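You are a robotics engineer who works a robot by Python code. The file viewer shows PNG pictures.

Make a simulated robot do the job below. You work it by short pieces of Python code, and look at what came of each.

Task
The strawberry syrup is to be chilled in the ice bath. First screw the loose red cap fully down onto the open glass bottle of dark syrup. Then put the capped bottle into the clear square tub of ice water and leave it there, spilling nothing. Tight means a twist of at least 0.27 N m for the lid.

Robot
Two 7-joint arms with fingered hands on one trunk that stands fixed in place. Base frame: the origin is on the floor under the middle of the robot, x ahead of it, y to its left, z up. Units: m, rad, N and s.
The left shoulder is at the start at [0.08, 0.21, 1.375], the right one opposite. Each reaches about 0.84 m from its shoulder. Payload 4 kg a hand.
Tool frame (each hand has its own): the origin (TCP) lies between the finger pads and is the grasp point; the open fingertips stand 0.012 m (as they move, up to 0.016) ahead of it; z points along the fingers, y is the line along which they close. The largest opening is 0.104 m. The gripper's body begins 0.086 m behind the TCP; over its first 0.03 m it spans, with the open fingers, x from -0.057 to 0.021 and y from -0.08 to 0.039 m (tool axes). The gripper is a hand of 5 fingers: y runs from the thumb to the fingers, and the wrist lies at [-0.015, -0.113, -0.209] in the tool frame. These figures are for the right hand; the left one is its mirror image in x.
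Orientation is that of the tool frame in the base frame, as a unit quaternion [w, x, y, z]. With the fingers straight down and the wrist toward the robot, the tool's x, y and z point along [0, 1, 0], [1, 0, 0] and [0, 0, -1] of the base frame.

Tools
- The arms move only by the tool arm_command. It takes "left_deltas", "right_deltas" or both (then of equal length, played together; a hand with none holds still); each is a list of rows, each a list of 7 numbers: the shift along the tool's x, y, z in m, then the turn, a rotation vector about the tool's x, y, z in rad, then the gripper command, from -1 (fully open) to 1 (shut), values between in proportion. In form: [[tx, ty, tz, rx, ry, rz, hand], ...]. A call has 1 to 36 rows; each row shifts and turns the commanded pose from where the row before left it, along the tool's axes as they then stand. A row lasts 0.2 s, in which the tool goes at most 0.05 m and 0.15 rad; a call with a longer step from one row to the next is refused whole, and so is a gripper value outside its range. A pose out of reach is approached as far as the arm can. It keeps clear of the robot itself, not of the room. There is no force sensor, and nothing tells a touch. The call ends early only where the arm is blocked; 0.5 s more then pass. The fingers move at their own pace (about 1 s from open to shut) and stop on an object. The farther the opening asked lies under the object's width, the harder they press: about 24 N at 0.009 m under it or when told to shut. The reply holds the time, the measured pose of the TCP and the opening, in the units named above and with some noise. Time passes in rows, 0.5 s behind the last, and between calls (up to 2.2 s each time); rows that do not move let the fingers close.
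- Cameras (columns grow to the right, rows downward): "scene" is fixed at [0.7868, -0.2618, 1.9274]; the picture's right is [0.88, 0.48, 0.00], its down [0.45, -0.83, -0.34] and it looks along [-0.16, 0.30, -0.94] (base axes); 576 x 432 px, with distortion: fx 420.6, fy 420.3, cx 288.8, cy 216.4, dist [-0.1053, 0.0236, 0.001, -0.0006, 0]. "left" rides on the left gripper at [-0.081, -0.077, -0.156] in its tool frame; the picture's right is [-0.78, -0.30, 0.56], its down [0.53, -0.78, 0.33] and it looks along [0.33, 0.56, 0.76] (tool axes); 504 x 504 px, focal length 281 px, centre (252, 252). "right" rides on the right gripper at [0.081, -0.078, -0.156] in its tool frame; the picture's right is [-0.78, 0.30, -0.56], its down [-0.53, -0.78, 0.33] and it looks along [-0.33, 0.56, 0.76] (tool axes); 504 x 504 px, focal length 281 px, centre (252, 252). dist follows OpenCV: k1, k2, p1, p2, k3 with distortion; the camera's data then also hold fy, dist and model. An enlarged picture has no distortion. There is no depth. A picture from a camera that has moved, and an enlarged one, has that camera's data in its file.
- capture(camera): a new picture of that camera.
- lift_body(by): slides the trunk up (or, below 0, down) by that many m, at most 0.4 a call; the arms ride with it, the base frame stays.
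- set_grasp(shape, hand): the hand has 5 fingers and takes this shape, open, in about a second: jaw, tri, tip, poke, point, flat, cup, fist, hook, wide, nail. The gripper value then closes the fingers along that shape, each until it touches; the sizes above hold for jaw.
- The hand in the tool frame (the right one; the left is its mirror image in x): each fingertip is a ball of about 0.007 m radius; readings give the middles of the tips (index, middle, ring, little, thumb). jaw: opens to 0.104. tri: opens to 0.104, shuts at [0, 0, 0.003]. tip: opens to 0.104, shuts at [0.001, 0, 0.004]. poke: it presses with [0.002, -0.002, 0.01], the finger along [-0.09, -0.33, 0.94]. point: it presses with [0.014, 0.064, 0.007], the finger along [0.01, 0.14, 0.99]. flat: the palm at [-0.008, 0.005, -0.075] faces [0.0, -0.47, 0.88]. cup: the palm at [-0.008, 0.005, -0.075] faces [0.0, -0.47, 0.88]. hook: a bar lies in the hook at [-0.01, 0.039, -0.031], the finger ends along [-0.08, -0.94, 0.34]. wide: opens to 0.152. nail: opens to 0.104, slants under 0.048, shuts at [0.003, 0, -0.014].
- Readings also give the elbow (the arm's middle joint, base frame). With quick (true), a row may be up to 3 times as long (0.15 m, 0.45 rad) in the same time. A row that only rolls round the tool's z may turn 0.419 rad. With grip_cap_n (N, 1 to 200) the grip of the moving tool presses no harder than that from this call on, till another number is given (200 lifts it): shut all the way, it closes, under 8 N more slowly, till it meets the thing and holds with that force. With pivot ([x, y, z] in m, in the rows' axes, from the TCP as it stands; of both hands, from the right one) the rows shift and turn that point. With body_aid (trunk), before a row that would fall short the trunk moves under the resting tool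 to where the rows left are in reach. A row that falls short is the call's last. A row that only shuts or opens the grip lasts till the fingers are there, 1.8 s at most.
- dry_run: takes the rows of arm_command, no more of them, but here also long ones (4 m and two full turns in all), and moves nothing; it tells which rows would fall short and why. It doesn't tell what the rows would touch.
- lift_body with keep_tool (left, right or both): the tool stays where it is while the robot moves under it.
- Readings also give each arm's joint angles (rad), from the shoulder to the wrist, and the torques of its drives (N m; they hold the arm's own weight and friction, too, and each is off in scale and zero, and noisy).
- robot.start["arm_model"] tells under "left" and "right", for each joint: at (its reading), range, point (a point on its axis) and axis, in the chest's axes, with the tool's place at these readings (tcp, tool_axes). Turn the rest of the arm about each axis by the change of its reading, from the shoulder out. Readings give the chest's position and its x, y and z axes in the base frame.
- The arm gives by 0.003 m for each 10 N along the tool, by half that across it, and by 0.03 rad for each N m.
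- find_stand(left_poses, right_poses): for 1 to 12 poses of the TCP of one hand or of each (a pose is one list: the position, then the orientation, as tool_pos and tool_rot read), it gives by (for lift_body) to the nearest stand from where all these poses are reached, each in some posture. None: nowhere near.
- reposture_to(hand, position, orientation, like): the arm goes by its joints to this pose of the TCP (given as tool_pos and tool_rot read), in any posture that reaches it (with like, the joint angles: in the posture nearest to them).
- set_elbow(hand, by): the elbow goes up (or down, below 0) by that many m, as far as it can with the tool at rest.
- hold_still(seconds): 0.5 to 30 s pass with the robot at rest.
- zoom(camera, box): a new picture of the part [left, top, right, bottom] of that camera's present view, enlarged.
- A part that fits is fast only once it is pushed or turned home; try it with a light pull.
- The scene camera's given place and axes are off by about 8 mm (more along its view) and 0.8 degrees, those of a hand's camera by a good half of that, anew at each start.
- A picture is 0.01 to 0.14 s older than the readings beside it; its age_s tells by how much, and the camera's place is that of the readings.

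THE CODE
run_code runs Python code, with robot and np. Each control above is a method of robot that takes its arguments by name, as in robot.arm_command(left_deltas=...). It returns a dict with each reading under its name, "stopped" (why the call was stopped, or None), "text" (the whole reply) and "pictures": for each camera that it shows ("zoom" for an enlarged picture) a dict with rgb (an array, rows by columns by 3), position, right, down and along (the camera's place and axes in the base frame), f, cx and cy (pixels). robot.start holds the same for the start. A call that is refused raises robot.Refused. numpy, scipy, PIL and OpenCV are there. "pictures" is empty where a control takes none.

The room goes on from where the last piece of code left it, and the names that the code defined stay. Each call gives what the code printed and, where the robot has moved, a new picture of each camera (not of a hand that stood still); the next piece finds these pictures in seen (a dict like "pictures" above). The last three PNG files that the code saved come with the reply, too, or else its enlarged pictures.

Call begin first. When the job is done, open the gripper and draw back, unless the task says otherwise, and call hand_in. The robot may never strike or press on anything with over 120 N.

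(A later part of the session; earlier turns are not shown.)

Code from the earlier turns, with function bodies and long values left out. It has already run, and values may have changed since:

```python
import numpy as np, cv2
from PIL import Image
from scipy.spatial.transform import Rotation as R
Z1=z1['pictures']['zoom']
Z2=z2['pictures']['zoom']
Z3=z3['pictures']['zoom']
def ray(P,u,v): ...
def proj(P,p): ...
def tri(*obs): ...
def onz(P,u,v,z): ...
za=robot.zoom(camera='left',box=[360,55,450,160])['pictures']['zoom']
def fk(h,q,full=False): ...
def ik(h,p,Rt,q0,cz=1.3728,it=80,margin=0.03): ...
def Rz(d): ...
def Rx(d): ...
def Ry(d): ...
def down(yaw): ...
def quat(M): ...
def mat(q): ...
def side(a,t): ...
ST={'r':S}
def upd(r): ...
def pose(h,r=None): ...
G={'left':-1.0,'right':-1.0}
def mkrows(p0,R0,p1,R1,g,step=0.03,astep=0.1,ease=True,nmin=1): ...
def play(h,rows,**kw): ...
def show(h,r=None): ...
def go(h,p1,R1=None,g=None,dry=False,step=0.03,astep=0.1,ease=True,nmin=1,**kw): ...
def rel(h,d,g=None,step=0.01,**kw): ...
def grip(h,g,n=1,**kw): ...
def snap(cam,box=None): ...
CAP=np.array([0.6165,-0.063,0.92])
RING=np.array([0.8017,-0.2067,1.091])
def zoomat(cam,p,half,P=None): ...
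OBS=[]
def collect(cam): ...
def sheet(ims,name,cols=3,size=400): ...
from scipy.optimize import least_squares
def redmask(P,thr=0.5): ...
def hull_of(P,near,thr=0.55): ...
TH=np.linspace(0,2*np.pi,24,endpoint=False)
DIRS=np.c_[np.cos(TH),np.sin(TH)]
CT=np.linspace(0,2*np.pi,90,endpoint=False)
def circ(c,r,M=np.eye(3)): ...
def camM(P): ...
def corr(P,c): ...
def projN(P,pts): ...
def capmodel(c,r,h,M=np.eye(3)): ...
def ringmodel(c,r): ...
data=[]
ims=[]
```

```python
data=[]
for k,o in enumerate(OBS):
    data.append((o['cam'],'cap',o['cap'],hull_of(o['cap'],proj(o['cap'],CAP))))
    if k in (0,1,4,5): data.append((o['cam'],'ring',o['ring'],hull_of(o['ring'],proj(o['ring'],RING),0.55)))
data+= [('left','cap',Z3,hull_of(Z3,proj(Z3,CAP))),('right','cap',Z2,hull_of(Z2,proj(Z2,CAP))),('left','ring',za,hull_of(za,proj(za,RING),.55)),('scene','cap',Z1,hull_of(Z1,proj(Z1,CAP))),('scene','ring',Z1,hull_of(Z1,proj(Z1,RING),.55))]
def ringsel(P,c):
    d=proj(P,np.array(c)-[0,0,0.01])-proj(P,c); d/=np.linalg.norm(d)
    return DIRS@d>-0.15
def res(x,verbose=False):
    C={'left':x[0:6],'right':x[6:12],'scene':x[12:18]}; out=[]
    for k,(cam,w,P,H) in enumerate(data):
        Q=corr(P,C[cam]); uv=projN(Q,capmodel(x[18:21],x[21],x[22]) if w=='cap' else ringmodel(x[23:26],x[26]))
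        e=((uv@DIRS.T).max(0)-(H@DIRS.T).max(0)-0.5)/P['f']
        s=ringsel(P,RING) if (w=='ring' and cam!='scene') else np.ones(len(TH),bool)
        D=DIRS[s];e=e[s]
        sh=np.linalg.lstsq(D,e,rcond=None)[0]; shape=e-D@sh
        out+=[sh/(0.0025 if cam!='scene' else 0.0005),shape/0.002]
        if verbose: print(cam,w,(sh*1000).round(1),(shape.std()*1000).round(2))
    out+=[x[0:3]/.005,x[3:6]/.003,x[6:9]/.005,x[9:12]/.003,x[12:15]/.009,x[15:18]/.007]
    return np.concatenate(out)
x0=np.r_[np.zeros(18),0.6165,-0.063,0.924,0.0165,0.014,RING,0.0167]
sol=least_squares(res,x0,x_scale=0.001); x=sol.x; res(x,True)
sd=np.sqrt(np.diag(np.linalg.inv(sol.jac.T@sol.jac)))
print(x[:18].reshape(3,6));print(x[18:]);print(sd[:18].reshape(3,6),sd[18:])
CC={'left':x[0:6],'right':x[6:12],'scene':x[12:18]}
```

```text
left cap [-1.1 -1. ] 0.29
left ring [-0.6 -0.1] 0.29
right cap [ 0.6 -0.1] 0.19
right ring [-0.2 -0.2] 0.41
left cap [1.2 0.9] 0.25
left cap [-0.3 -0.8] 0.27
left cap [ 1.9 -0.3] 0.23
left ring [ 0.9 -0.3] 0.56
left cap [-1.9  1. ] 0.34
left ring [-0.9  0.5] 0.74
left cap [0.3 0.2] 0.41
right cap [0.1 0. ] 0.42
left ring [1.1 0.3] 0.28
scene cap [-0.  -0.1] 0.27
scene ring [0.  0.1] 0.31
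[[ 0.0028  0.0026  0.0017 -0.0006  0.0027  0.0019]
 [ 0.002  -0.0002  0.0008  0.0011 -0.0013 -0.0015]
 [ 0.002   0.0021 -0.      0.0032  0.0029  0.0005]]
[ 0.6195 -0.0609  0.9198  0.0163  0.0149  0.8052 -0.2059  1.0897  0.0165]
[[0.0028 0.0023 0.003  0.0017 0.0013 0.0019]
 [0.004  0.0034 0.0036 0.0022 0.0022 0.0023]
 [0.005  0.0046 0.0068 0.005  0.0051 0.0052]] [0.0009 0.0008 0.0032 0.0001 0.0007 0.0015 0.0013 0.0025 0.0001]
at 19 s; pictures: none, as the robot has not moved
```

```python
CAP=np.array([0.6195,-0.0609,0.920]);RING=np.array([0.8052,-0.2059,1.0897])
go('left',[0.6190,-0.0605,0.95],down(-40),g=-0.05,step=0.015)
collect('left')
go('left',[0.6190,-0.0605,0.926],down(-40),step=0.01)
print(ST['r']['left_joint torques'],ST['r']['left_fingertips'])
a=zoomat('left',CAP,75);b=zoomat('right',CAP,42);c=zoomat('scene',CAP,40)
Q=corr(a,CC['left']);im=a['rgb'].copy()
for u,v in projN(Q,capmodel(CAP,.0163,.015)): cv2.circle(im,(int(u),int(v)),1,(0,255,255),-1)
p,M=pose('left')
for t in ST['r']['left_fingertips']:
    w=p+M@np.array(t);u,v=proj(Q,w);cv2.circle(im,(int(u),int(v)),int(Q['f']*.007/((w-Q['position'])@Q['along'])),(0,255,0),1)
sheet([im,b],'v.png',2,600)
```

```text
left pos [ 0.6175 -0.0604  0.9502] z [ 0.003 -0.001 -1.   ] y [ 0.764 -0.645  0.003] w 0.0535 q [0.131, 1.229, -1.384, 1.021, 1.059, -0.902, 0.206] elb [0.3573, 0.2657, 1.1596] chest 1.2647 t 20.0
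left pos [ 0.6204 -0.0603  0.9252] z [ 0.001 -0.002 -1.   ] y [ 0.768 -0.641  0.002] w 0.0535 q [0.113, 1.192, -1.41, 0.97, 1.049, -0.845, 0.199] elb [0.3545, 0.2598, 1.156] chest 1.2672 t 21.2
[0.63, 14.87, 3.78, 2.58, -0.1, 0.86, 0.08] [[-0.0089, 0.035, 0.0031], [0.0095, 0.0343, 0.0039], [0.0248, -0.0068, -0.0552], [0.0359, -0.0087, -0.0614], [0.0007, -0.0358, 0.0027]]
at 21 s; pictures: scene, left, v.png
```

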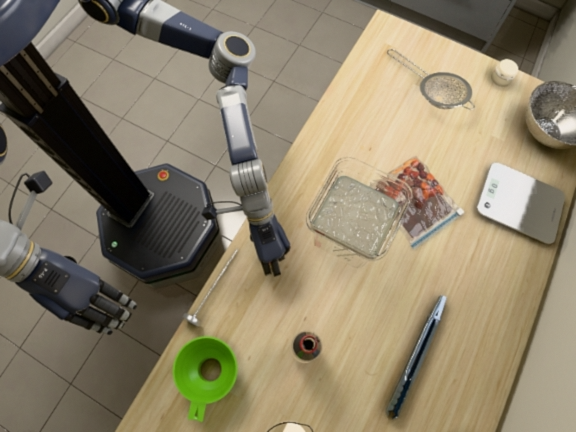

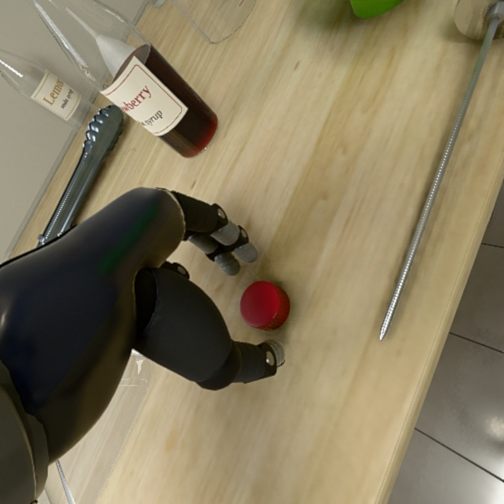

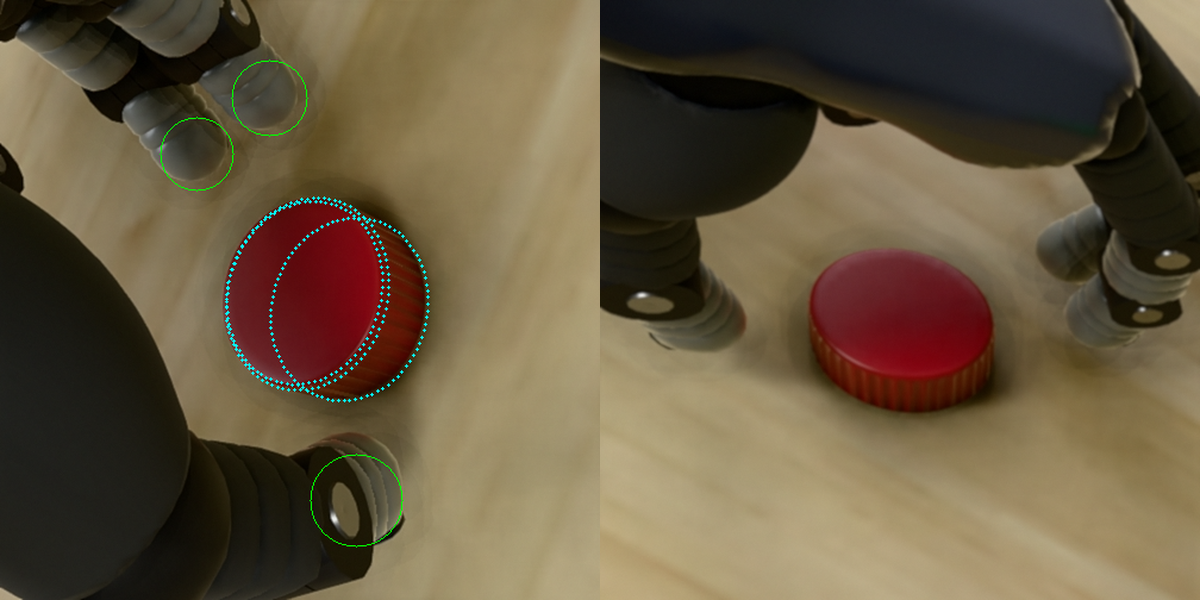

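```python
base=None
for i in range(9):
    r=play('left',[[0,0,0.0015,0,0,0,G['left']]])
    tq=np.array(r['left_joint torques']); print(r['left_tool_pos'],tq,r['left_grip_width'],np.array(r['left_fingertips'])[[0,1,4],2])
    if i==1: base=tq
    if base is not None and tq[1]<base[1]-1.2: print('touch');break
```

```text
[0.6195, -0.0614, 0.9238] [ 0.16 14.81  3.79  2.36 -0.17  0.96  0.1 ] 0.0535 [0.0031 0.0039 0.0027]
[0.6208, -0.0599, 0.9222] [ 0.19 14.91  3.77  2.4  -0.13  0.98  0.05] 0.0535 [0.0031 0.0039 0.0027]
[0.6201, -0.0595, 0.9208] [ 0.02 14.86  3.74  2.27 -0.14  0.97  0.08] 0.0535 [0.0031 0.0039 0.0027]
[0.6208, -0.0602, 0.9186] [ 0.2  14.92  3.77  2.44 -0.1   0.97  0.04] 0.0535 [0.0031 0.0039 0.0027]
[0.6196, -0.0601, 0.9186] [ 0.68 14.94  3.59  2.87 -0.16  1.02  0.1 ] 0.0535 [0.0031 0.0039 0.0027]
[0.6207, -0.0605, 0.9168] [ 0.25 14.72  3.57  2.88 -0.14  0.95  0.1 ] 0.0535 [0.0031 0.0039 0.0027]
[0.6206, -0.0589, 0.914] [ 0.   14.9   3.67  2.25 -0.16  1.    0.11] 0.0535 [0.0031 0.0039 0.0027]
[0.6211, -0.0602, 0.9134] [-0.1  15.32  3.97  2.41  0.03  0.99  0.02] 0.0535 [0.0031 0.0039 0.0027]
[0.6208, -0.0603, 0.9131] [ 0.68 14.27  3.19  2.74 -0.13  0.79  0.1 ] 0.0538 [0.0031 0.0039 0.0027]
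at 26 s; pictures: scene, left
```

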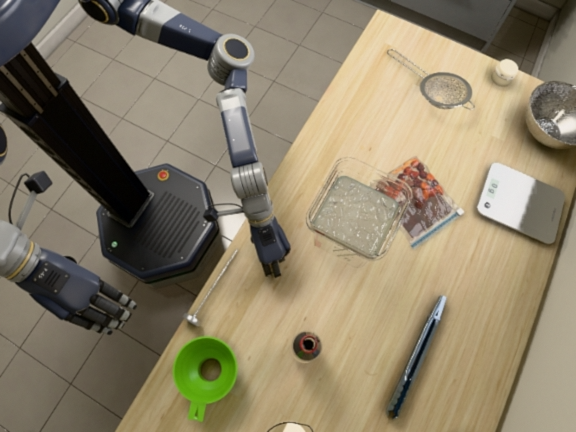

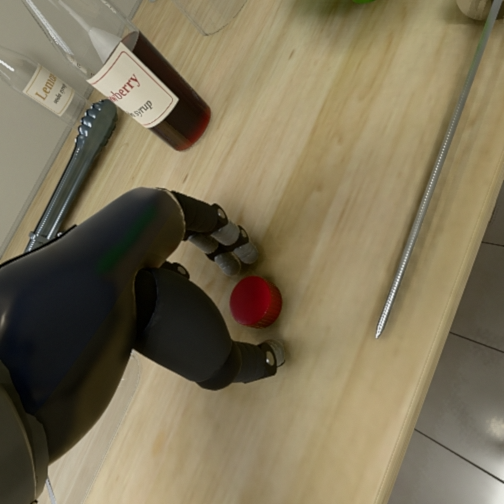

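```python
r=play('left',[[0,0,-0.002,0,0,0,G['left']]]);show('left');print(r['left_joint torques'],r['left_grip_width'])
TZ=0.902
a=zoomat('left',CAP,50)
data.append(('left','cap',a,hull_of(a,proj(a,CAP))))
o=OBS[-1];data.append(('left','cap',o['cap'],hull_of(o['cap'],proj(o['cap'],CAP))))
def res2(x): return np.r_[res(x),(x[20]-x[22]-TZ)/0.0007]
sol=least_squares(res2,x,x_scale=0.001); x=sol.x; res(x,True)
print(x[:18].reshape(3,6));print(x[18:])
CC={'left':x[0:6],'right':x[6:12],'scene':x[12:18]}
CAP=x[18:21].copy();RING=x[23:26].copy()
p,M=pose('left');print('cap top in tool',M.T@(CAP-p))
```

```text
left pos [ 0.62   -0.0614  0.9118] z [ 0.001 -0.002 -1.   ] y [ 0.768 -0.641  0.002] w 0.0551 q [0.106, 1.171, -1.408, 0.949, 1.04, -0.824, 0.188] elb [0.352, 0.2617, 1.1488] chest 1.267 t 26.2
[-0.02, 15.58, 3.86, 2.69, -0.02, 0.81, 0.1] 0.0551
left cap [-1.3 -0.6] 0.29
left ring [-0.9 -0.4] 0.3
right cap [ 0.7 -0.1] 0.21
right ring [-0.7  0.2] 0.41
left cap [0.6 1. ] 0.25
left cap [-0.4 -0.3] 0.26
left cap [1.4 0.1] 0.22
left ring [ 0.9 -0.4] 0.55
left cap [-2.9  1.2] 0.35
left ring [-1.   0.8] 0.73
left cap [0.4 0.5] 0.42
right cap [ 0.2 -0.3] 0.43
left ring [ 1.3 -0. ] 0.3
scene cap [-0.  -0.1] 0.27
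scene ring [0.  0.1] 0.31
left cap [1.2 5.1] 0.87
left cap [ 1.1 -6.4] 0.43
[[ 0.0031  0.0016  0.0014  0.0011  0.0037  0.0036]
 [ 0.0012 -0.0004  0.0007  0.0004 -0.0008 -0.0006]
 [ 0.0016  0.0024  0.0001  0.0032  0.003   0.0009]]
[ 0.6196 -0.0607  0.9173  0.0163  0.0151  0.8055 -0.206   1.0873  0.0166]
cap top in tool [ 0.0002 -0.0007 -0.0055]
at 26 s; pictures: scene, 075_zoom.png
```

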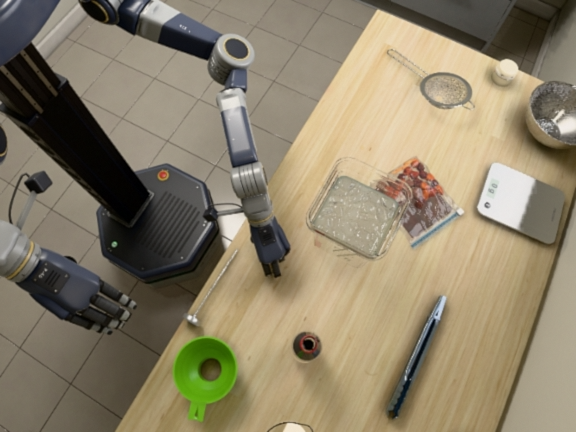

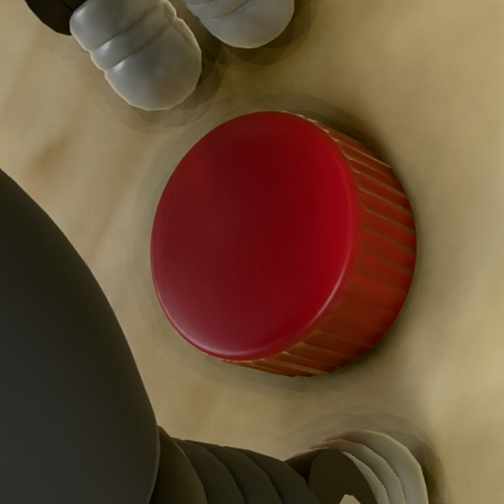

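```python
def avg(h,n=4):
    ps=[];qs=[];ts=[]
    for i in range(n):
        r=upd(robot.hold_still(seconds=0.5)); p,M=pose(h,r); ps.append(p);qs.append(M);ts.append(r[h+'_joint torques'])
    ps=np.array(ps);M=R.from_matrix(np.array(qs)).mean().as_matrix()
    print(h,'avg',ps.mean(0),'sd',ps.std(0),'z',M[:,2],'yaw',np.degrees(np.arctan2(M[1,1],M[0,1])).round(2),'tq',np.mean(ts,0).round(2),'w',r[h+'_grip_width'])
    return ps.mean(0),M,np.mean(ts,0)
avg('left',5); print(ST['r']['left_fingertips'])
```

```text
left avg [ 0.6199 -0.0616  0.9121] sd [0. 0. 0.] z [ 0.0008 -0.0018 -1.    ] yaw -39.84 tq [ 0.31 15.15  3.7   2.55 -0.06  0.9   0.05] w 0.0554
[[-0.0089, 0.035, 0.0031], [0.0085, 0.0339, 0.0031], [0.0248, -0.0068, -0.0552], [0.0359, -0.0087, -0.0614], [0.0007, -0.0358, 0.0027]]
at 29 s; pictures: scene
```

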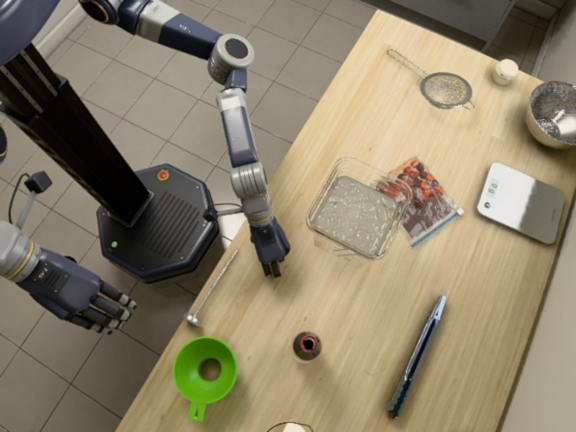

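```python
r=play('left',[[0,0,-0.001,0,0,0,G['left']]]*2+[[0,0,0,0,0,0,G['left']]]*2);show('left');print(r['left_joint torques'],r['left_grip_width'])
a=zoomat('left',CAP,60);b=zoomat('right',CAP,42)
def fit_cap(views,c0,M=np.eye(3),fixz=None,sel=None,verbose=True):
    def f(c):
        out=[]
        for k,(cam,P,H) in enumerate(views):
            uv=projN(corr(P,CC[cam]),capmodel(c,.0163,.015,M)); e=((uv@DIRS.T).max(0)-(H@DIRS.T).max(0)-0.5)/P['f']/0.001
            out.append(e)
        if fixz is not None: out.append([(c[2]-fixz)/0.00005])
        return np.concatenate(out)
    s=least_squares(f,c0,x_scale=0.001,loss='soft_l1')
    if verbose: print('cap',s.x,'rms',s.fun.std().round(2))
    return s.x
c=fit_cap([('left',a,hull_of(a,proj(a,CAP)))],CAP);p,M=pose('left');print(M.T@(c-p))
c=fit_cap([('left',a,hull_of(a,proj(a,CAP))),('right',b,hull_of(b,proj(b,CAP)))],CAP);print(M.T@(c-p))
sheet([a,b],'v.png',2,600)
```

```text
left pos [ 0.6214 -0.0607  0.9162] z [ 0.001 -0.002 -1.   ] y [ 0.768 -0.641  0.002] w 0.0554 q [0.106, 1.175, -1.407, 0.953, 1.04, -0.829, 0.188] elb [0.3533, 0.259, 1.1465] chest 1.267 t 29.6
[0.15, 15.42, 3.78, 2.56, -0.08, 0.87, 0.07] 0.0554
cap [ 0.6202 -0.0606  0.9182] rms 0.77
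[-0.0007 -0.001  -0.002 ]
cap [ 0.6198 -0.0607  0.9186] rms 1.35
[-0.0011 -0.0012 -0.0024]
at 30 s; pictures: scene, v.png
```

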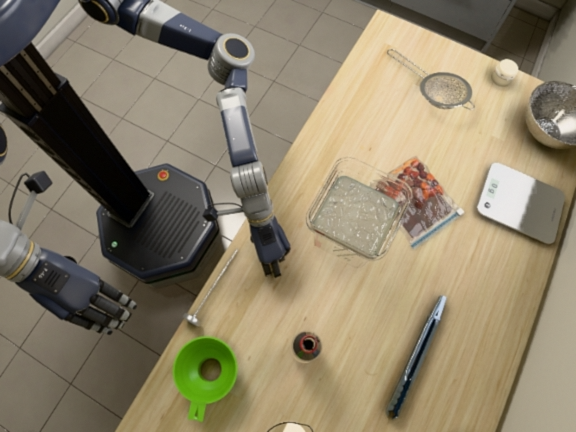

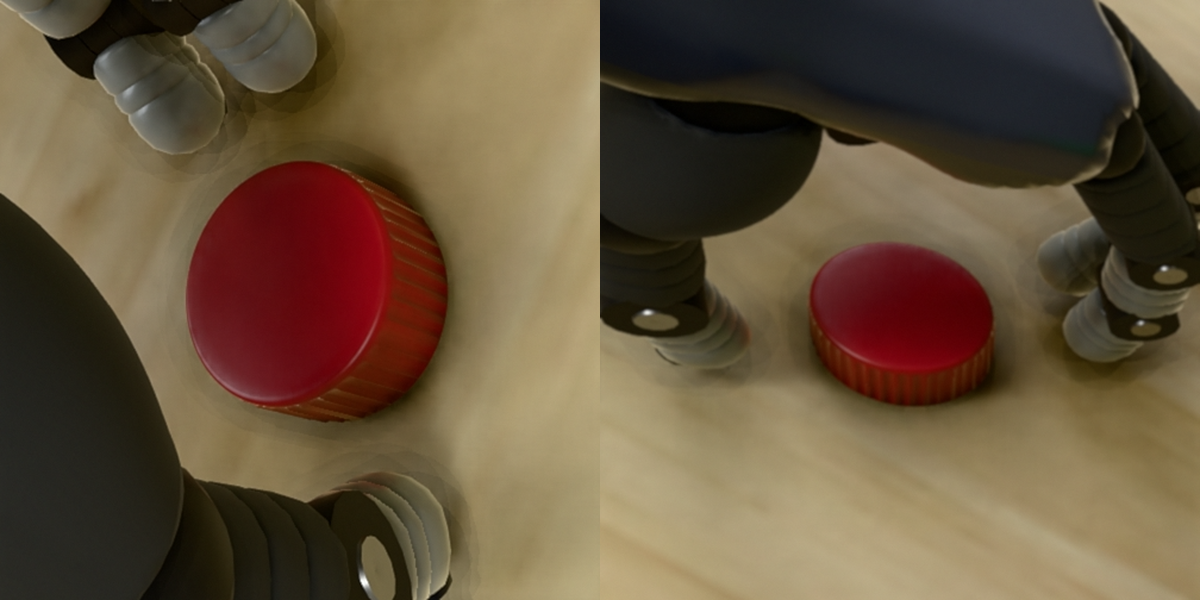

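```python
r=play('left',[[0,0,0.0015,0,0,0,G['left']]]+[[0,0,0,0,0,0,G['left']]]*2);show('left')
r=grip('left',0.2)
r=grip('left',1.0,n=2,grip_cap_n=10)
print(r['left_joint torques'])
rel('left',[0,0,0.03],step=0.008)
print(ST['r']['left_fingertips'])
p,M=pose('left');cc=p+M@[0,0,-0.004]
a=zoomat('left',cc,55);b=zoomat('right',cc,42)
sheet([a,b],'v.png',2,600)
```

```text
left pos [ 0.6196 -0.0609  0.9146] z [ 0.001 -0.002 -1.   ] y [ 0.768 -0.641  0.002] w 0.0554 q [0.105, 1.173, -1.407, 0.948, 1.04, -0.826, 0.187] elb [0.3532, 0.2597, 1.1508] chest 1.267 t 30.3
left w 0.0402 [[-0.0074, 0.0277, 0.0043], [0.0092, 0.028, 0.0039], [0.0248, -0.0068, -0.0552], [0.0356, -0.0084, -0.0607], [-0.0003, -0.0277, 0.0035]]
left w 0.0256 [[-0.0086, 0.0209, 0.0038], [0.0088, 0.0197, 0.0043], [0.025, -0.0071, -0.0587], [0.0356, -0.0076, -0.0652], [-0.0007, -0.0201, 0.0029]]
[0.21, 14.82, 3.71, 2.48, -0.07, 0.92, 0.06]
left pos [ 0.6208 -0.0601  0.9439] z [ 0.002 -0.004 -1.   ] y [ 0.768 -0.641  0.004] w 0.0253 q [0.12, 1.215, -1.381, 0.998, 1.049, -0.89, 0.202] elb [0.3557, 0.2622, 1.1591] chest 1.267 t 34.2
[[-0.0086, 0.0209, 0.0038], [0.0088, 0.0197, 0.0043], [0.0254, -0.0051, -0.0656], [0.037, -0.0045, -0.0714], [-0.0007, -0.0201, 0.0029]]
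at 34 s; pictures: scene, left, v.png
```

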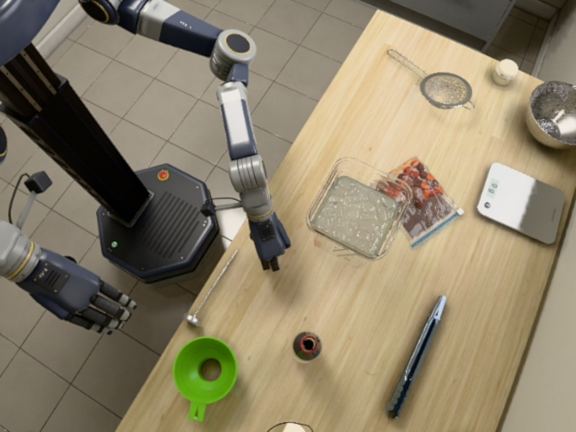

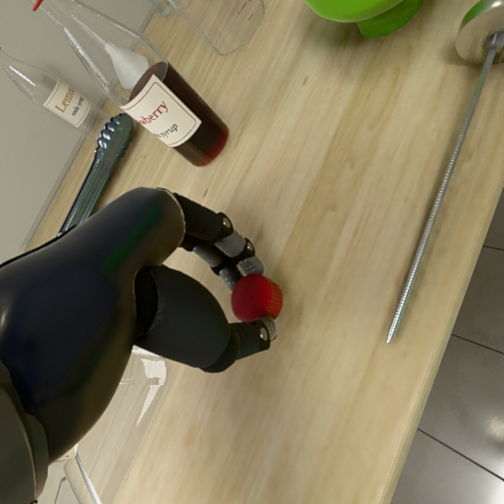

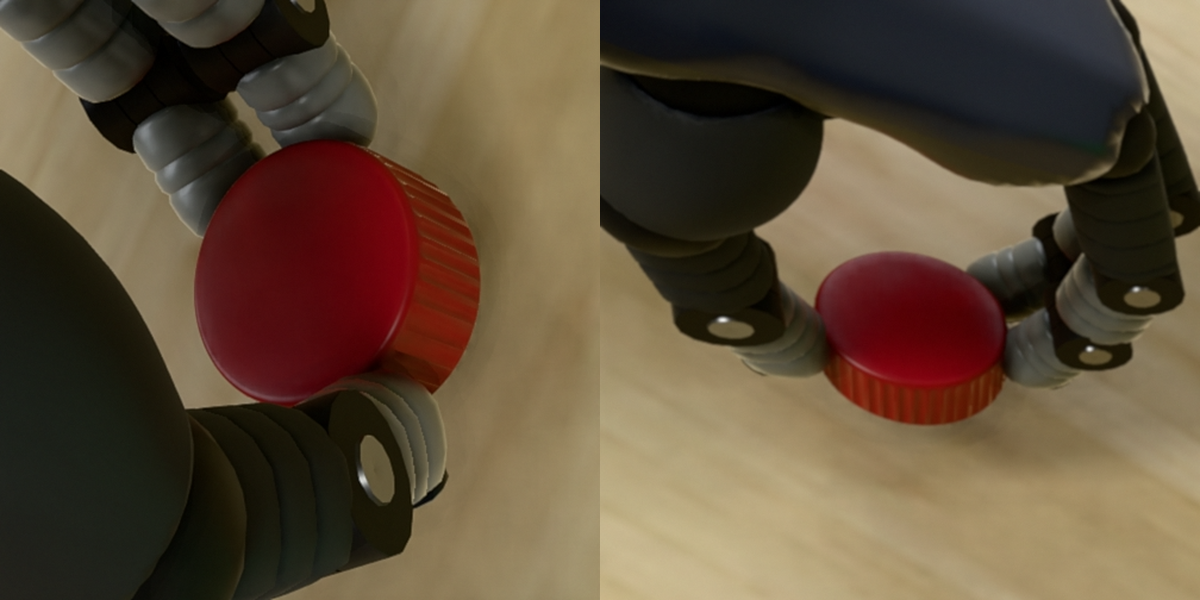

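```python
go('left',[0.585,-0.03,1.17],down(-35),step=0.04)
go('left',[0.56,0.12,1.22],down(-25),step=0.04)
RS=side(25,10)
go('right',[0.62,-0.26,1.17],RS,dry=True)
# bottle overlay
BOT=np.array([RING[0],RING[1],TZ])
def overlay(P,cam,circles,col=(0,255,255),im=None):
    Q=corr(P,CC[cam]);im=P['rgb'].copy() if im is None else im
    for c,r in circles:
        for u,v in projN(Q,circ(c,r)): cv2.circle(im,(int(round(u)),int(round(v))),1,col,-1)
    return im
def botc(b): return [(b,.0325),(b+[0,0,.13],.0325),(b+[0,0,.185],.0166),(b+[0,0,.203],.013)]
o=OBS[-3];print(o['pose'][0])
sheet([overlay(za,'left',botc(BOT)),overlay(o['full'],'left',botc(BOT)),overlay(OBS[5]['ring'],'left',botc(BOT)),overlay(OBS[4]['ring'],'left',botc(BOT))],'v.png',2,600)
```

```text
left pos [ 0.5836 -0.0301  1.1722] z [-0.001  0.002 -1.   ] y [ 0.819 -0.573 -0.002] w 0.0249 q [0.229, 1.566, -1.178, 1.278, 1.194, -1.346, 0.394] elb [0.3658, 0.2969, 1.2699] chest 1.2802 t 36.6
left pos [0.5606 0.1212 1.2193] z [ 0.001  0.006 -1.   ] y [ 0.906 -0.423 -0.001] w 0.0249 q [0.616, 1.597, -1.044, 1.513, 1.288, -1.508, 0.394] elb [0.3156, 0.3968, 1.2814] chest 1.2811 t 38.4
every row is in reach
right fingertips at the last pose, as now bent (base frame): [[0.647, -0.31, 1.176], [0.646, -0.312, 1.159], [0.639, -0.315, 1.143], [0.619, -0.322, 1.131], [0.596, -0.205, 1.17]]
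[ 0.6009 -0.0596  1.0216]
at 38 s; pictures: scene, left, v.png
```

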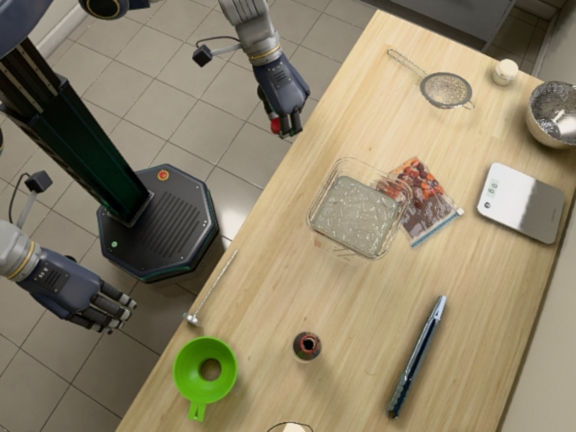

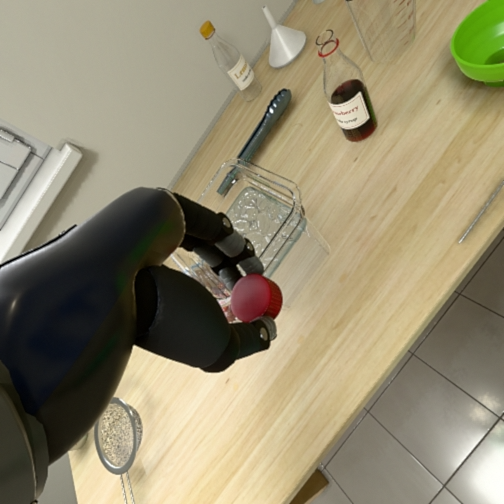

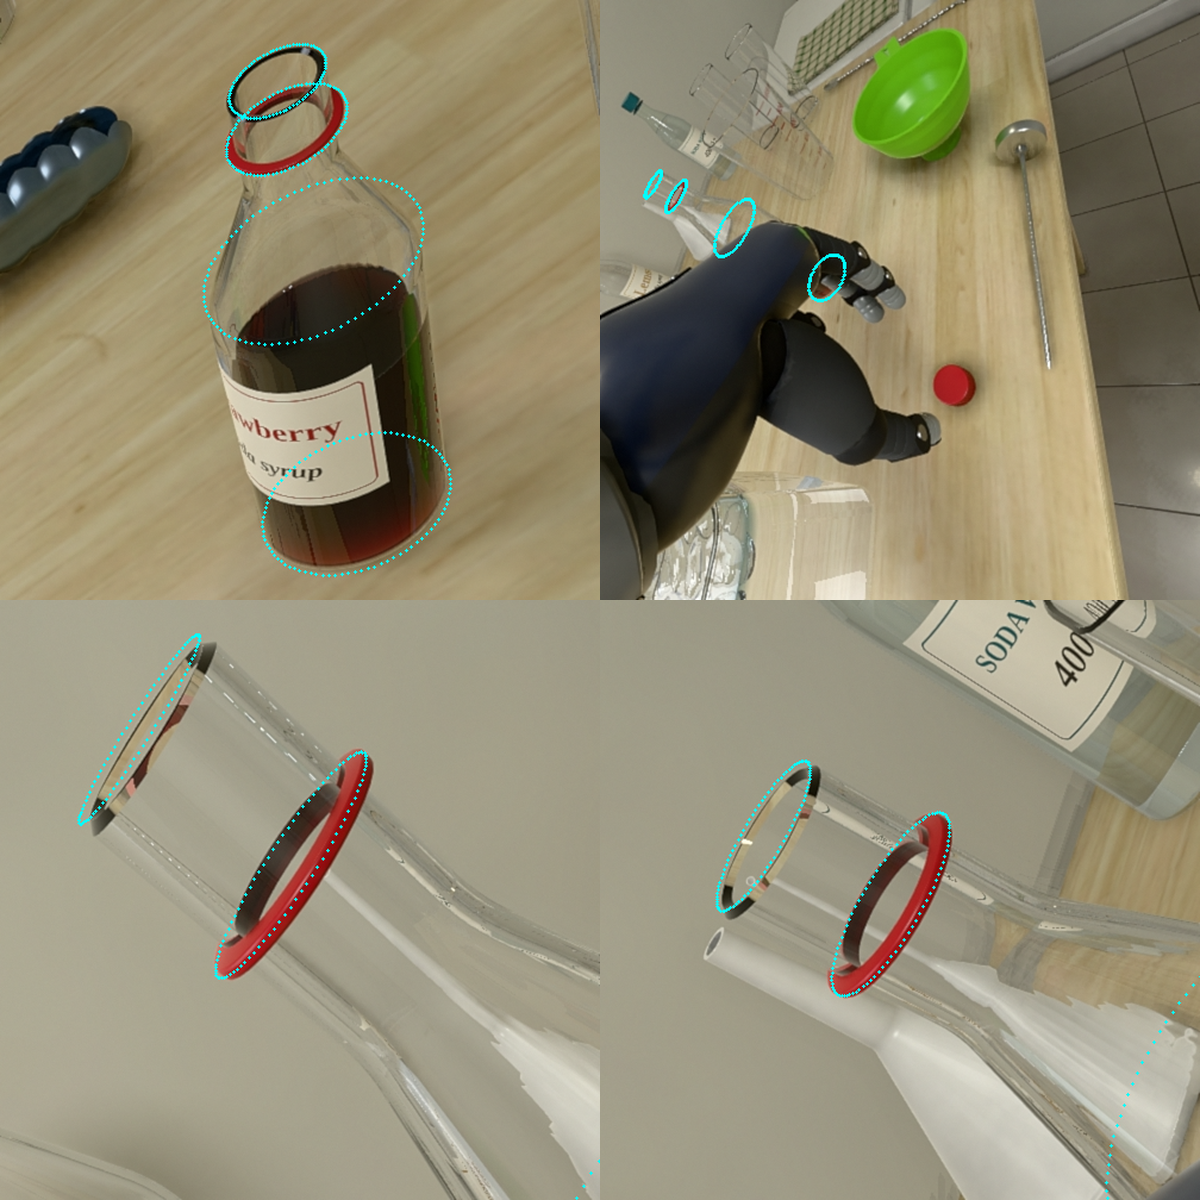

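```python
go('right',[0.62,-0.26,1.17],RS,step=0.04,astep=0.14)
p0,M0=pose('right')
zh=np.array([np.cos(np.radians(25)),np.sin(np.radians(25)),0])
GP=np.array([BOT[0],BOT[1],1.0])+0.008*zh
P1=GP-0.07*zh+[0,0,0.09];P2=GP-0.005*zh+[0,0,0.05]
rows=mkrows(p0,M0,P1,RS,-1)+mkrows(P1,RS,P2,RS,-1)+mkrows(P2,RS,GP,RS,-1)
print(robot.dry_run(right_deltas=rows)['text'])
```

```text
right pos [ 0.618  -0.2591  1.1696] z [ 0.891  0.419 -0.175] y [ 0.425 -0.905 -0.   ] w 0.1037 q [0.712, 0.419, -0.717, 1.915, -0.171, -0.853, 1.873] elb [0.1496, -0.2917, 0.9983] chest 1.2795 t 43.0
every row is in reach
right fingertips at the last pose, as now bent (base frame): [[0.842, -0.255, 1.006], [0.841, -0.257, 0.99], [0.835, -0.26, 0.973], [0.814, -0.267, 0.962], [0.791, -0.15, 1.0]]
at 43 s; pictures: scene, right
```

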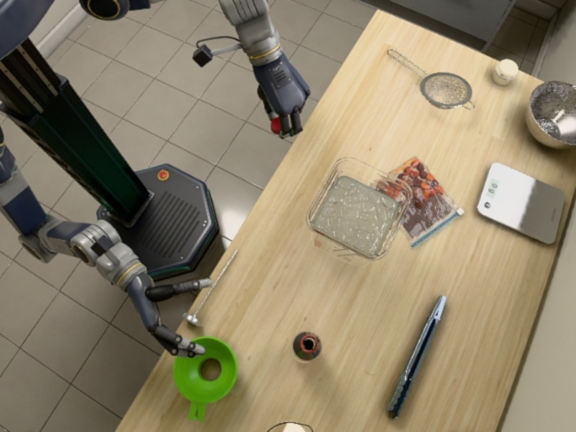

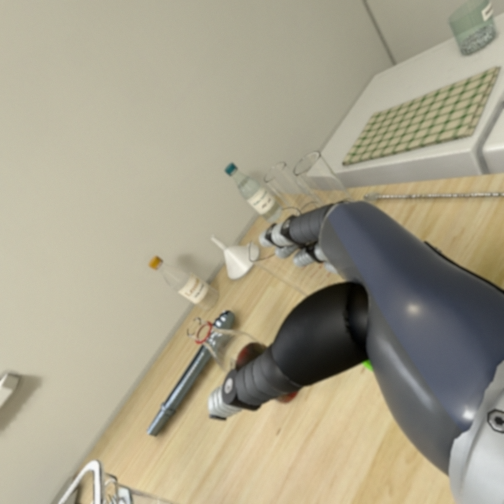

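```python
go('right',P1,RS); o1=collect('right')
go('right',P2,RS,step=0.02); o2=collect('right')
b=zoomat('left',BOT+[0,0,0.12],90); c=zoomat('scene',BOT+[-0.06,-0.03,0.12],90)
sheet([overlay(o1['ring'],'right',botc(BOT)),overlay(o2['ring'],'right',botc(BOT)),b,c],'v.png',2,550)
```

```text
right pos [ 0.7496 -0.2335  1.0912] z [ 0.893  0.415 -0.174] y [ 0.421 -0.907  0.002] w 0.1037 q [0.398, 0.641, -0.621, 1.262, -0.529, -0.555, 2.34] elb [0.2274, -0.287, 1.0278] chest 1.2793 t 45.1
right pos [ 0.8097 -0.2047  1.0499] z [ 0.893  0.415 -0.172] y [ 0.422 -0.907  0.002] w 0.1037 q [0.169, 0.785, -0.494, 0.843, -0.915, -0.429, 2.749] elb [0.2748, -0.2539, 1.055] chest 1.2793 t 46.7
at 47 s; pictures: scene, right, v.png
```

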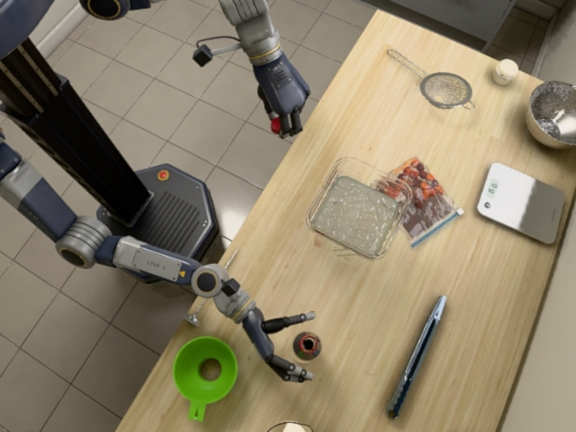

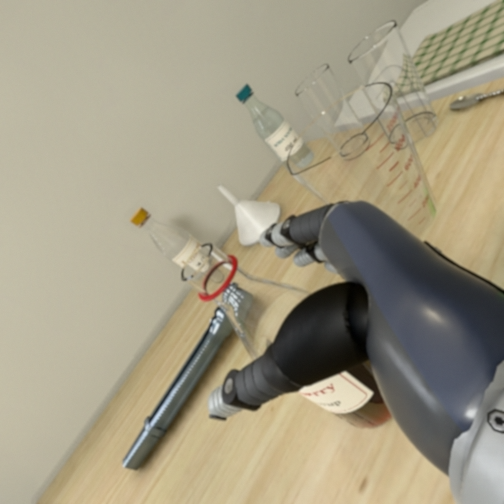

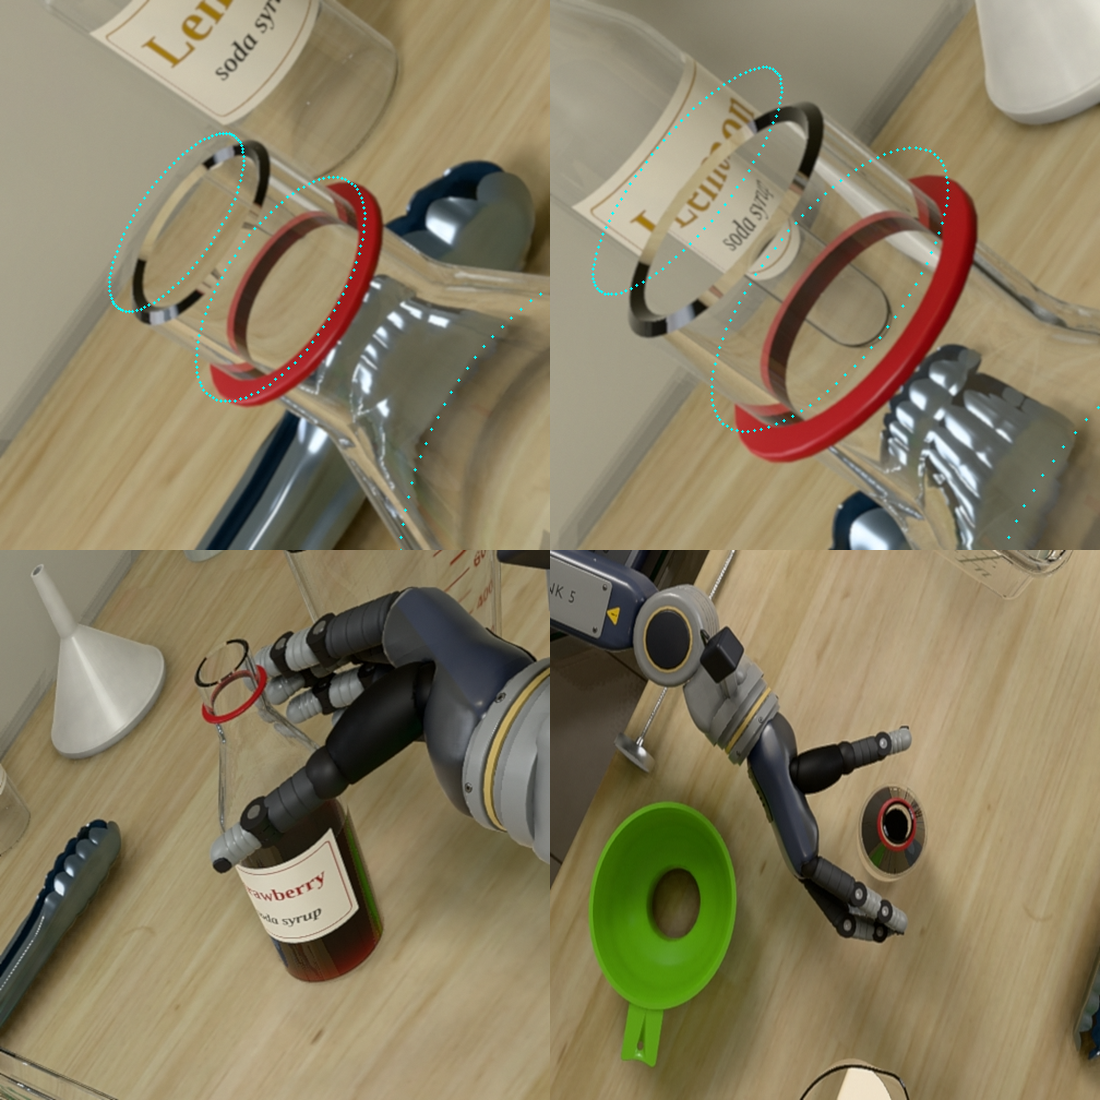

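```python
for o in (o1,o2): data.append(('right','ring',o['ring'],hull_of(o['ring'],proj(o['ring'],RING),0.5)))
sol=least_squares(res2,x,x_scale=0.001); x=sol.x; res(x,True)
print(x[:18].reshape(3,6));print(x[18:])
CC={'left':x[0:6],'right':x[6:12],'scene':x[12:18]};RING=x[23:26].copy();BOT=np.array([RING[0],RING[1],TZ])
GP=np.array([BOT[0],BOT[1],0.998])+0.010*zh
p0,M0=pose('right')
for a2 in (25,35,45):
    RS2=side(a2,10);T2=np.array([0.606,-0.04,0.998])
    rows=mkrows(p0,M0,GP,RS,-1)+mkrows(GP,RS,GP+[0,0,.03],RS,-1)+mkrows(GP+[0,0,.03],RS,T2+[0,0,.03],RS2,-1)+mkrows(T2+[0,0,.03],RS2,T2,RS2,-1)
    d=robot.dry_run(right_deltas=rows);print(a2,d['text'],[k for k in d])
print(ST['r']['text'])
```

```text
left cap [-1.3 -0.7] 0.29
left ring [-0.8 -0.3] 0.3
right cap [1.  0.1] 0.21
right ring [-0.4  0.6] 0.43
left cap [0.2 0.9] 0.25
left cap [-0.4 -0.6] 0.27
left cap [ 1.7 -0.2] 0.23
left ring [ 1.1 -0.1] 0.56
left cap [-2.9  1.3] 0.34
left ring [-0.5  1. ] 0.74
left cap [0.4 0.3] 0.41
right cap [ 0.2 -0.8] 0.42
left ring [ 1.2 -0. ] 0.3
scene cap [-0.1 -0.1] 0.27
scene ring [0.1 0.1] 0.31
left cap [0.8 5. ] 0.88
left cap [ 1.  -6.4] 0.44
right ring [0.9 4.2] 0.53
right ring [-1.3 -3.4] 0.61
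[[ 0.0024  0.0022  0.0006  0.0014  0.0041  0.0047]
 [-0.0044  0.0023  0.0006 -0.0018 -0.0033 -0.0014]
 [ 0.0022  0.0013 -0.0013  0.0041  0.0033  0.    ]]
[ 0.6193 -0.0606  0.9168  0.0163  0.0149  0.8059 -0.2057  1.0859  0.0166]
25 every row is in reach
right fingertips at the last pose, as now bent (base frame): [[0.633, -0.091, 1.004], [0.632, -0.092, 0.987], [0.626, -0.095, 0.971], [0.606, -0.102, 0.959], [0.582, 0.015, 0.998]] ['stopped', 'text', 'every row is in reach', 'right fingertips at the last pose, as now bent (base frame)', 'pictures']
35 every row is in reach
right fingertips at the last pose, as now bent (base frame): [[0.642, -0.085, 1.004], [0.641, -0.087, 0.987], [0.635, -0.091, 0.971], [0.617, -0.101, 0.959], [0.573, 0.01, 0.998]] ['stopped', 'text', 'every row is in reach', 'right fingertips at the last pose, as now bent (base frame)', 'pictures']
45 every row is in reach
right fingertips at the last pose, as now bent (base frame): [[0.649, -0.078, 1.004], [0.649, -0.08, 0.987], [0.644, -0.085, 0.971], [0.627, -0.098, 0.959], [0.565, 0.004, 0.998]] ['stopped', 'text', 'every row is in reach', 'right fingertips at the last pose, as now bent (base frame)', 'pictures']
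clock: 46.7
left_tool_pos: [0.56, 0.122, 1.2188]
left_tool_rot: [-0.002, 0.843, 0.537, 0.002]
left_grip_width: 0.0247
left_shape: tri
left_fingertips: [[-0.0086, 0.0209, 0.0038], [0.0088, 0.0197, 0.0043], [0.0254, -0.0051, -0.0656], [0.037, -0.0045, -0.0714], [-0.0007, -0.0201, 0.0029]]
left_joint angles: [0.616, 1.6, -1.042, 1.513, 1.29, -1.511, 0.396]
left_joint torques: [0.26, 12.69, 4.44, -0.18, -0.27, 0.86, 0.03]
left_elbow: [0.3184, 0.3976, 1.2776]
right_tool_pos: [0.8097, -0.2047, 1.0499]
right_tool_rot: [-0.138, 0.747, 0.166, 0.628]
right_grip_width: 0.1037
right_shape: jaw
right_fingertips: [[0.0062, 0.058, 0.0031], [-0.0108, 0.0588, 0.0038], [-0.0273, 0.0586, 0.0003], [-0.0433, 0.0571, -0.0187], [0.0001, -0.0589, 0.002]]
right_joint angles: [0.169, 0.785, -0.494, 0.843, -0.915, -0.429, 2.749]
right_joint torques: [-0.14, 15.28, 2.47, 6.61, -0.62, 0.33, -0.01]
right_elbow: [0.2748, -0.2539, 1.055]
right joints allow a turn about the tool's z of: [2.094, -0.175]
trunk travel left (down, up): [-0.655, 0.185]
chest position: [0.0031, 0.0003, 1.2793]
chest axes: [[1.0, 0.0, -0.0033], [0.0, 1.0, -0.0002], [0.0033, 0.0002, 1.0]]
at 47 s; pictures: scene
```

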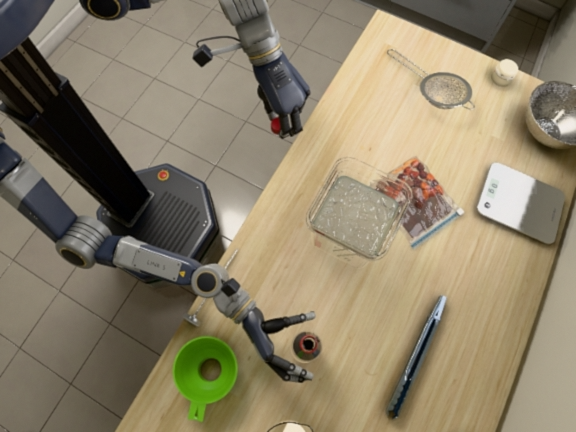

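```python
go('right',GP,RS,step=0.012)
print(ST['r']['right_joint torques'])
r=grip('right',-0.5)
pre=zoomat('left',BOT+[0,0,0.12],80)
r=grip('right',1.0,n=3,grip_cap_n=6)
print(r['right_joint torques'])
b=zoomat('left',BOT+[0,0,0.12],80); c=zoomat('scene',BOT+[-0.03,-0.01,0.12],55)
sheet([pre,b,c],'v.png',3,500)
```

```text
right pos [ 0.8158 -0.2012  0.9973] z [ 0.895  0.411 -0.174] y [ 0.418 -0.909  0.004] w 0.1037 q [-0.377, 0.946, 1.189, 0.627, -0.963, 0.168, 1.52] elb [0.295, -0.1021, 1.0959] chest 1.2791 t 50.4
[0.4, 15.77, -1.08, 4.11, -0.13, 1.59, -0.07]
right w 0.0787 [[0.0062, 0.0472, 0.0043], [-0.0111, 0.0462, 0.0035], [-0.0268, 0.0471, 0.0001], [-0.0424, 0.0471, -0.0133], [0.0003, -0.046, 0.004]]
right w 0.054 [[0.0062, 0.0334, 0.0034], [-0.0114, 0.034, 0.0039], [-0.0268, 0.0359, 0.0006], [-0.0414, 0.0408, -0.012], [0.0009, -0.0355, 0.0027]]
[-0.3, 14.53, -1.06, 3.62, -0.2, 1.37, 0.0]
at 54 s; pictures: scene, right, v.png
```

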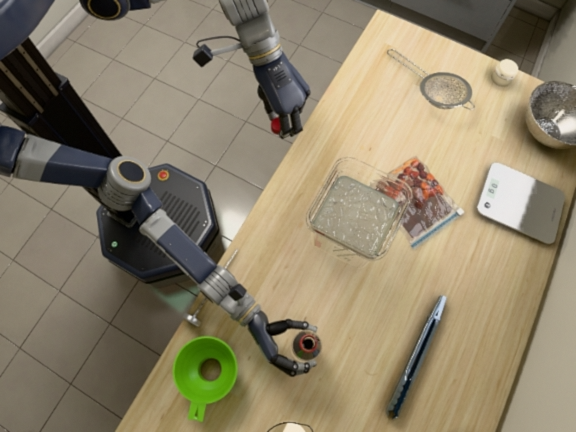

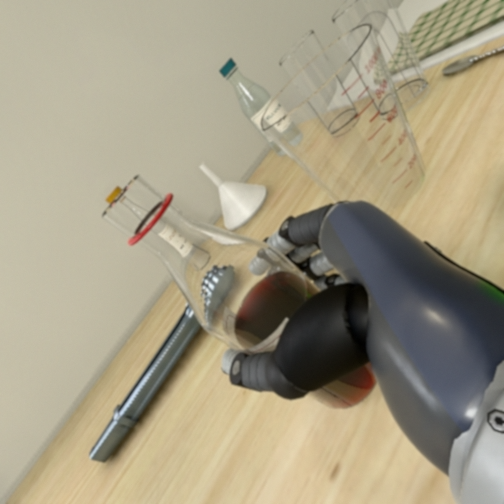

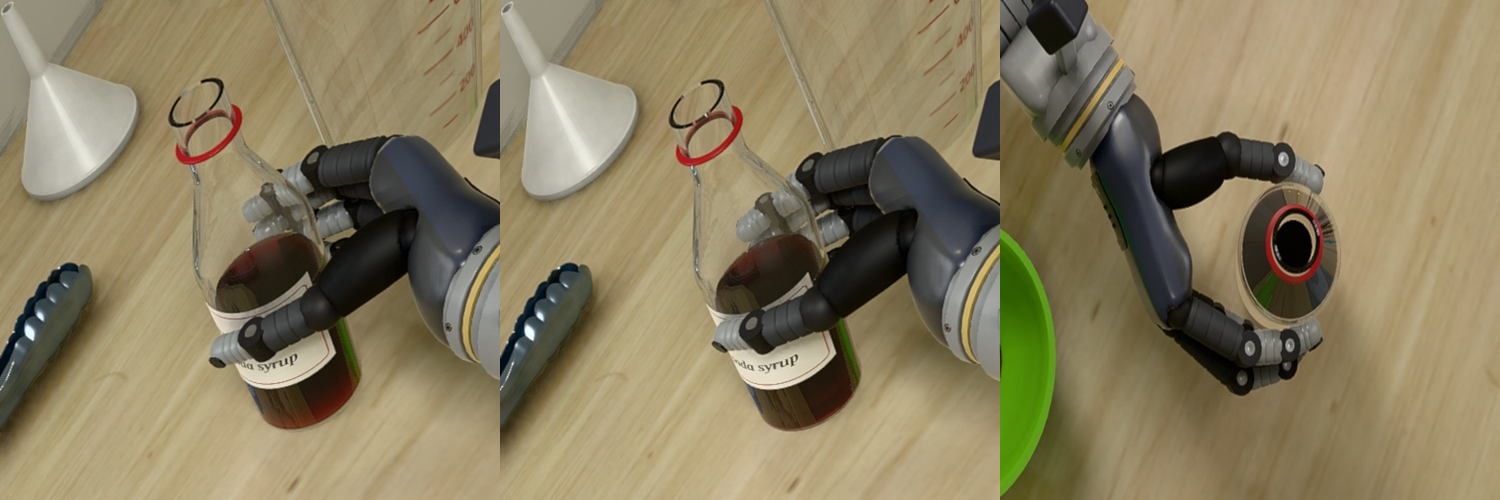

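```python
def fit_ring(views,c0,verbose=True):
    def f(c):
        out=[]
        for cam,P,H in views:
            uv=projN(corr(P,CC[cam]),ringmodel(c,.0166)); e=((uv@DIRS.T).max(0)-(H@DIRS.T).max(0)-0.5)/P['f']/0.001
            s=ringsel(P,c0) if cam!='scene' else np.ones(len(TH),bool)
            out.append(e[s])
        return np.concatenate(out)
    s=least_squares(f,c0,x_scale=0.001,loss='soft_l1')
    if verbose: print('ring',s.x,'rms',s.fun.std().round(2))
    return s.x
def see_ring(c0,cams=('left','right','scene')):
    V=[]
    for cam in cams:
        P=zoomat(cam,c0,45 if cam!='scene' else 48); V.append((cam,P,hull_of(P,proj(P,c0),0.5)))
    return fit_ring(V,c0),V
c1,V=see_ring(RING)
r=grip('right',1.0,n=3,grip_cap_n=200)
print(r['right_joint torques']);show('right')
c2,V2=see_ring(RING)
p0,M0=pose('right');print('ring in tool',M0.T@(c2-p0))
for a2 in (25,35,45):
    RS2=Rz(a2-25)@M0;T2=np.array([0.606,-0.04,p0[2]])
    rows=mkrows(p0,M0,p0+[0,0,.03],M0,1)+mkrows(p0+[0,0,.03],M0,T2+[0,0,.03],RS2,1)+mkrows(T2+[0,0,.03],RS2,T2,RS2,1)
    d=robot.dry_run(right_deltas=rows);print(a2,d['text'][:200])
sheet([v[1] for v in V+V2],'v.png',3,400)
```

```text
ring [ 0.8042 -0.205   1.0869] rms 1.66
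right w 0.0488 [[0.0062, 0.0328, 0.004], [-0.0114, 0.034, 0.0039], [-0.0279, 0.0352, 0.0003], [-0.0414, 0.0408, -0.012], [0.0003, -0.033, 0.0033]]
[0.59, 13.6, -1.17, 3.84, -0.12, 1.16, 0.1]
right pos [ 0.8159 -0.2007  0.9974] z [ 0.893  0.415 -0.175] y [ 0.422 -0.907  0.002] w 0.0488 q [-0.377, 0.942, 1.175, 0.632, -0.965, 0.159, 1.531] elb [0.293, -0.1039, 1.096] chest 1.2803 t 54.6
ring [ 0.8028 -0.2077  1.0866] rms 2.62
ring in tool [ 0.0852  0.0009 -0.0302]
25 every row is in reach
right fingertips at the last pose, as now bent (base frame): [[0.622, -0.067, 1.004], [0.62, -0.07, 0.987], [0.614, -0.074, 0.971], [0.604, -0.086, 0.959], [0.593, -0.009, 0.998]
35 every row is in reach
right fingertips at the last pose, as now bent (base frame): [[0.627, -0.064, 1.004], [0.625, -0.067, 0.987], [0.62, -0.072, 0.971], [0.612, -0.085, 0.959], [0.588, -0.012, 0.998
45 every row is in reach
right fingertips at the last pose, as now bent (base frame): [[0.63, -0.06, 1.004], [0.63, -0.063, 0.987], [0.625, -0.069, 0.971], [0.62, -0.083, 0.959], [0.583, -0.015, 0.998]]
at 55 s; pictures: scene, right, v.png
```

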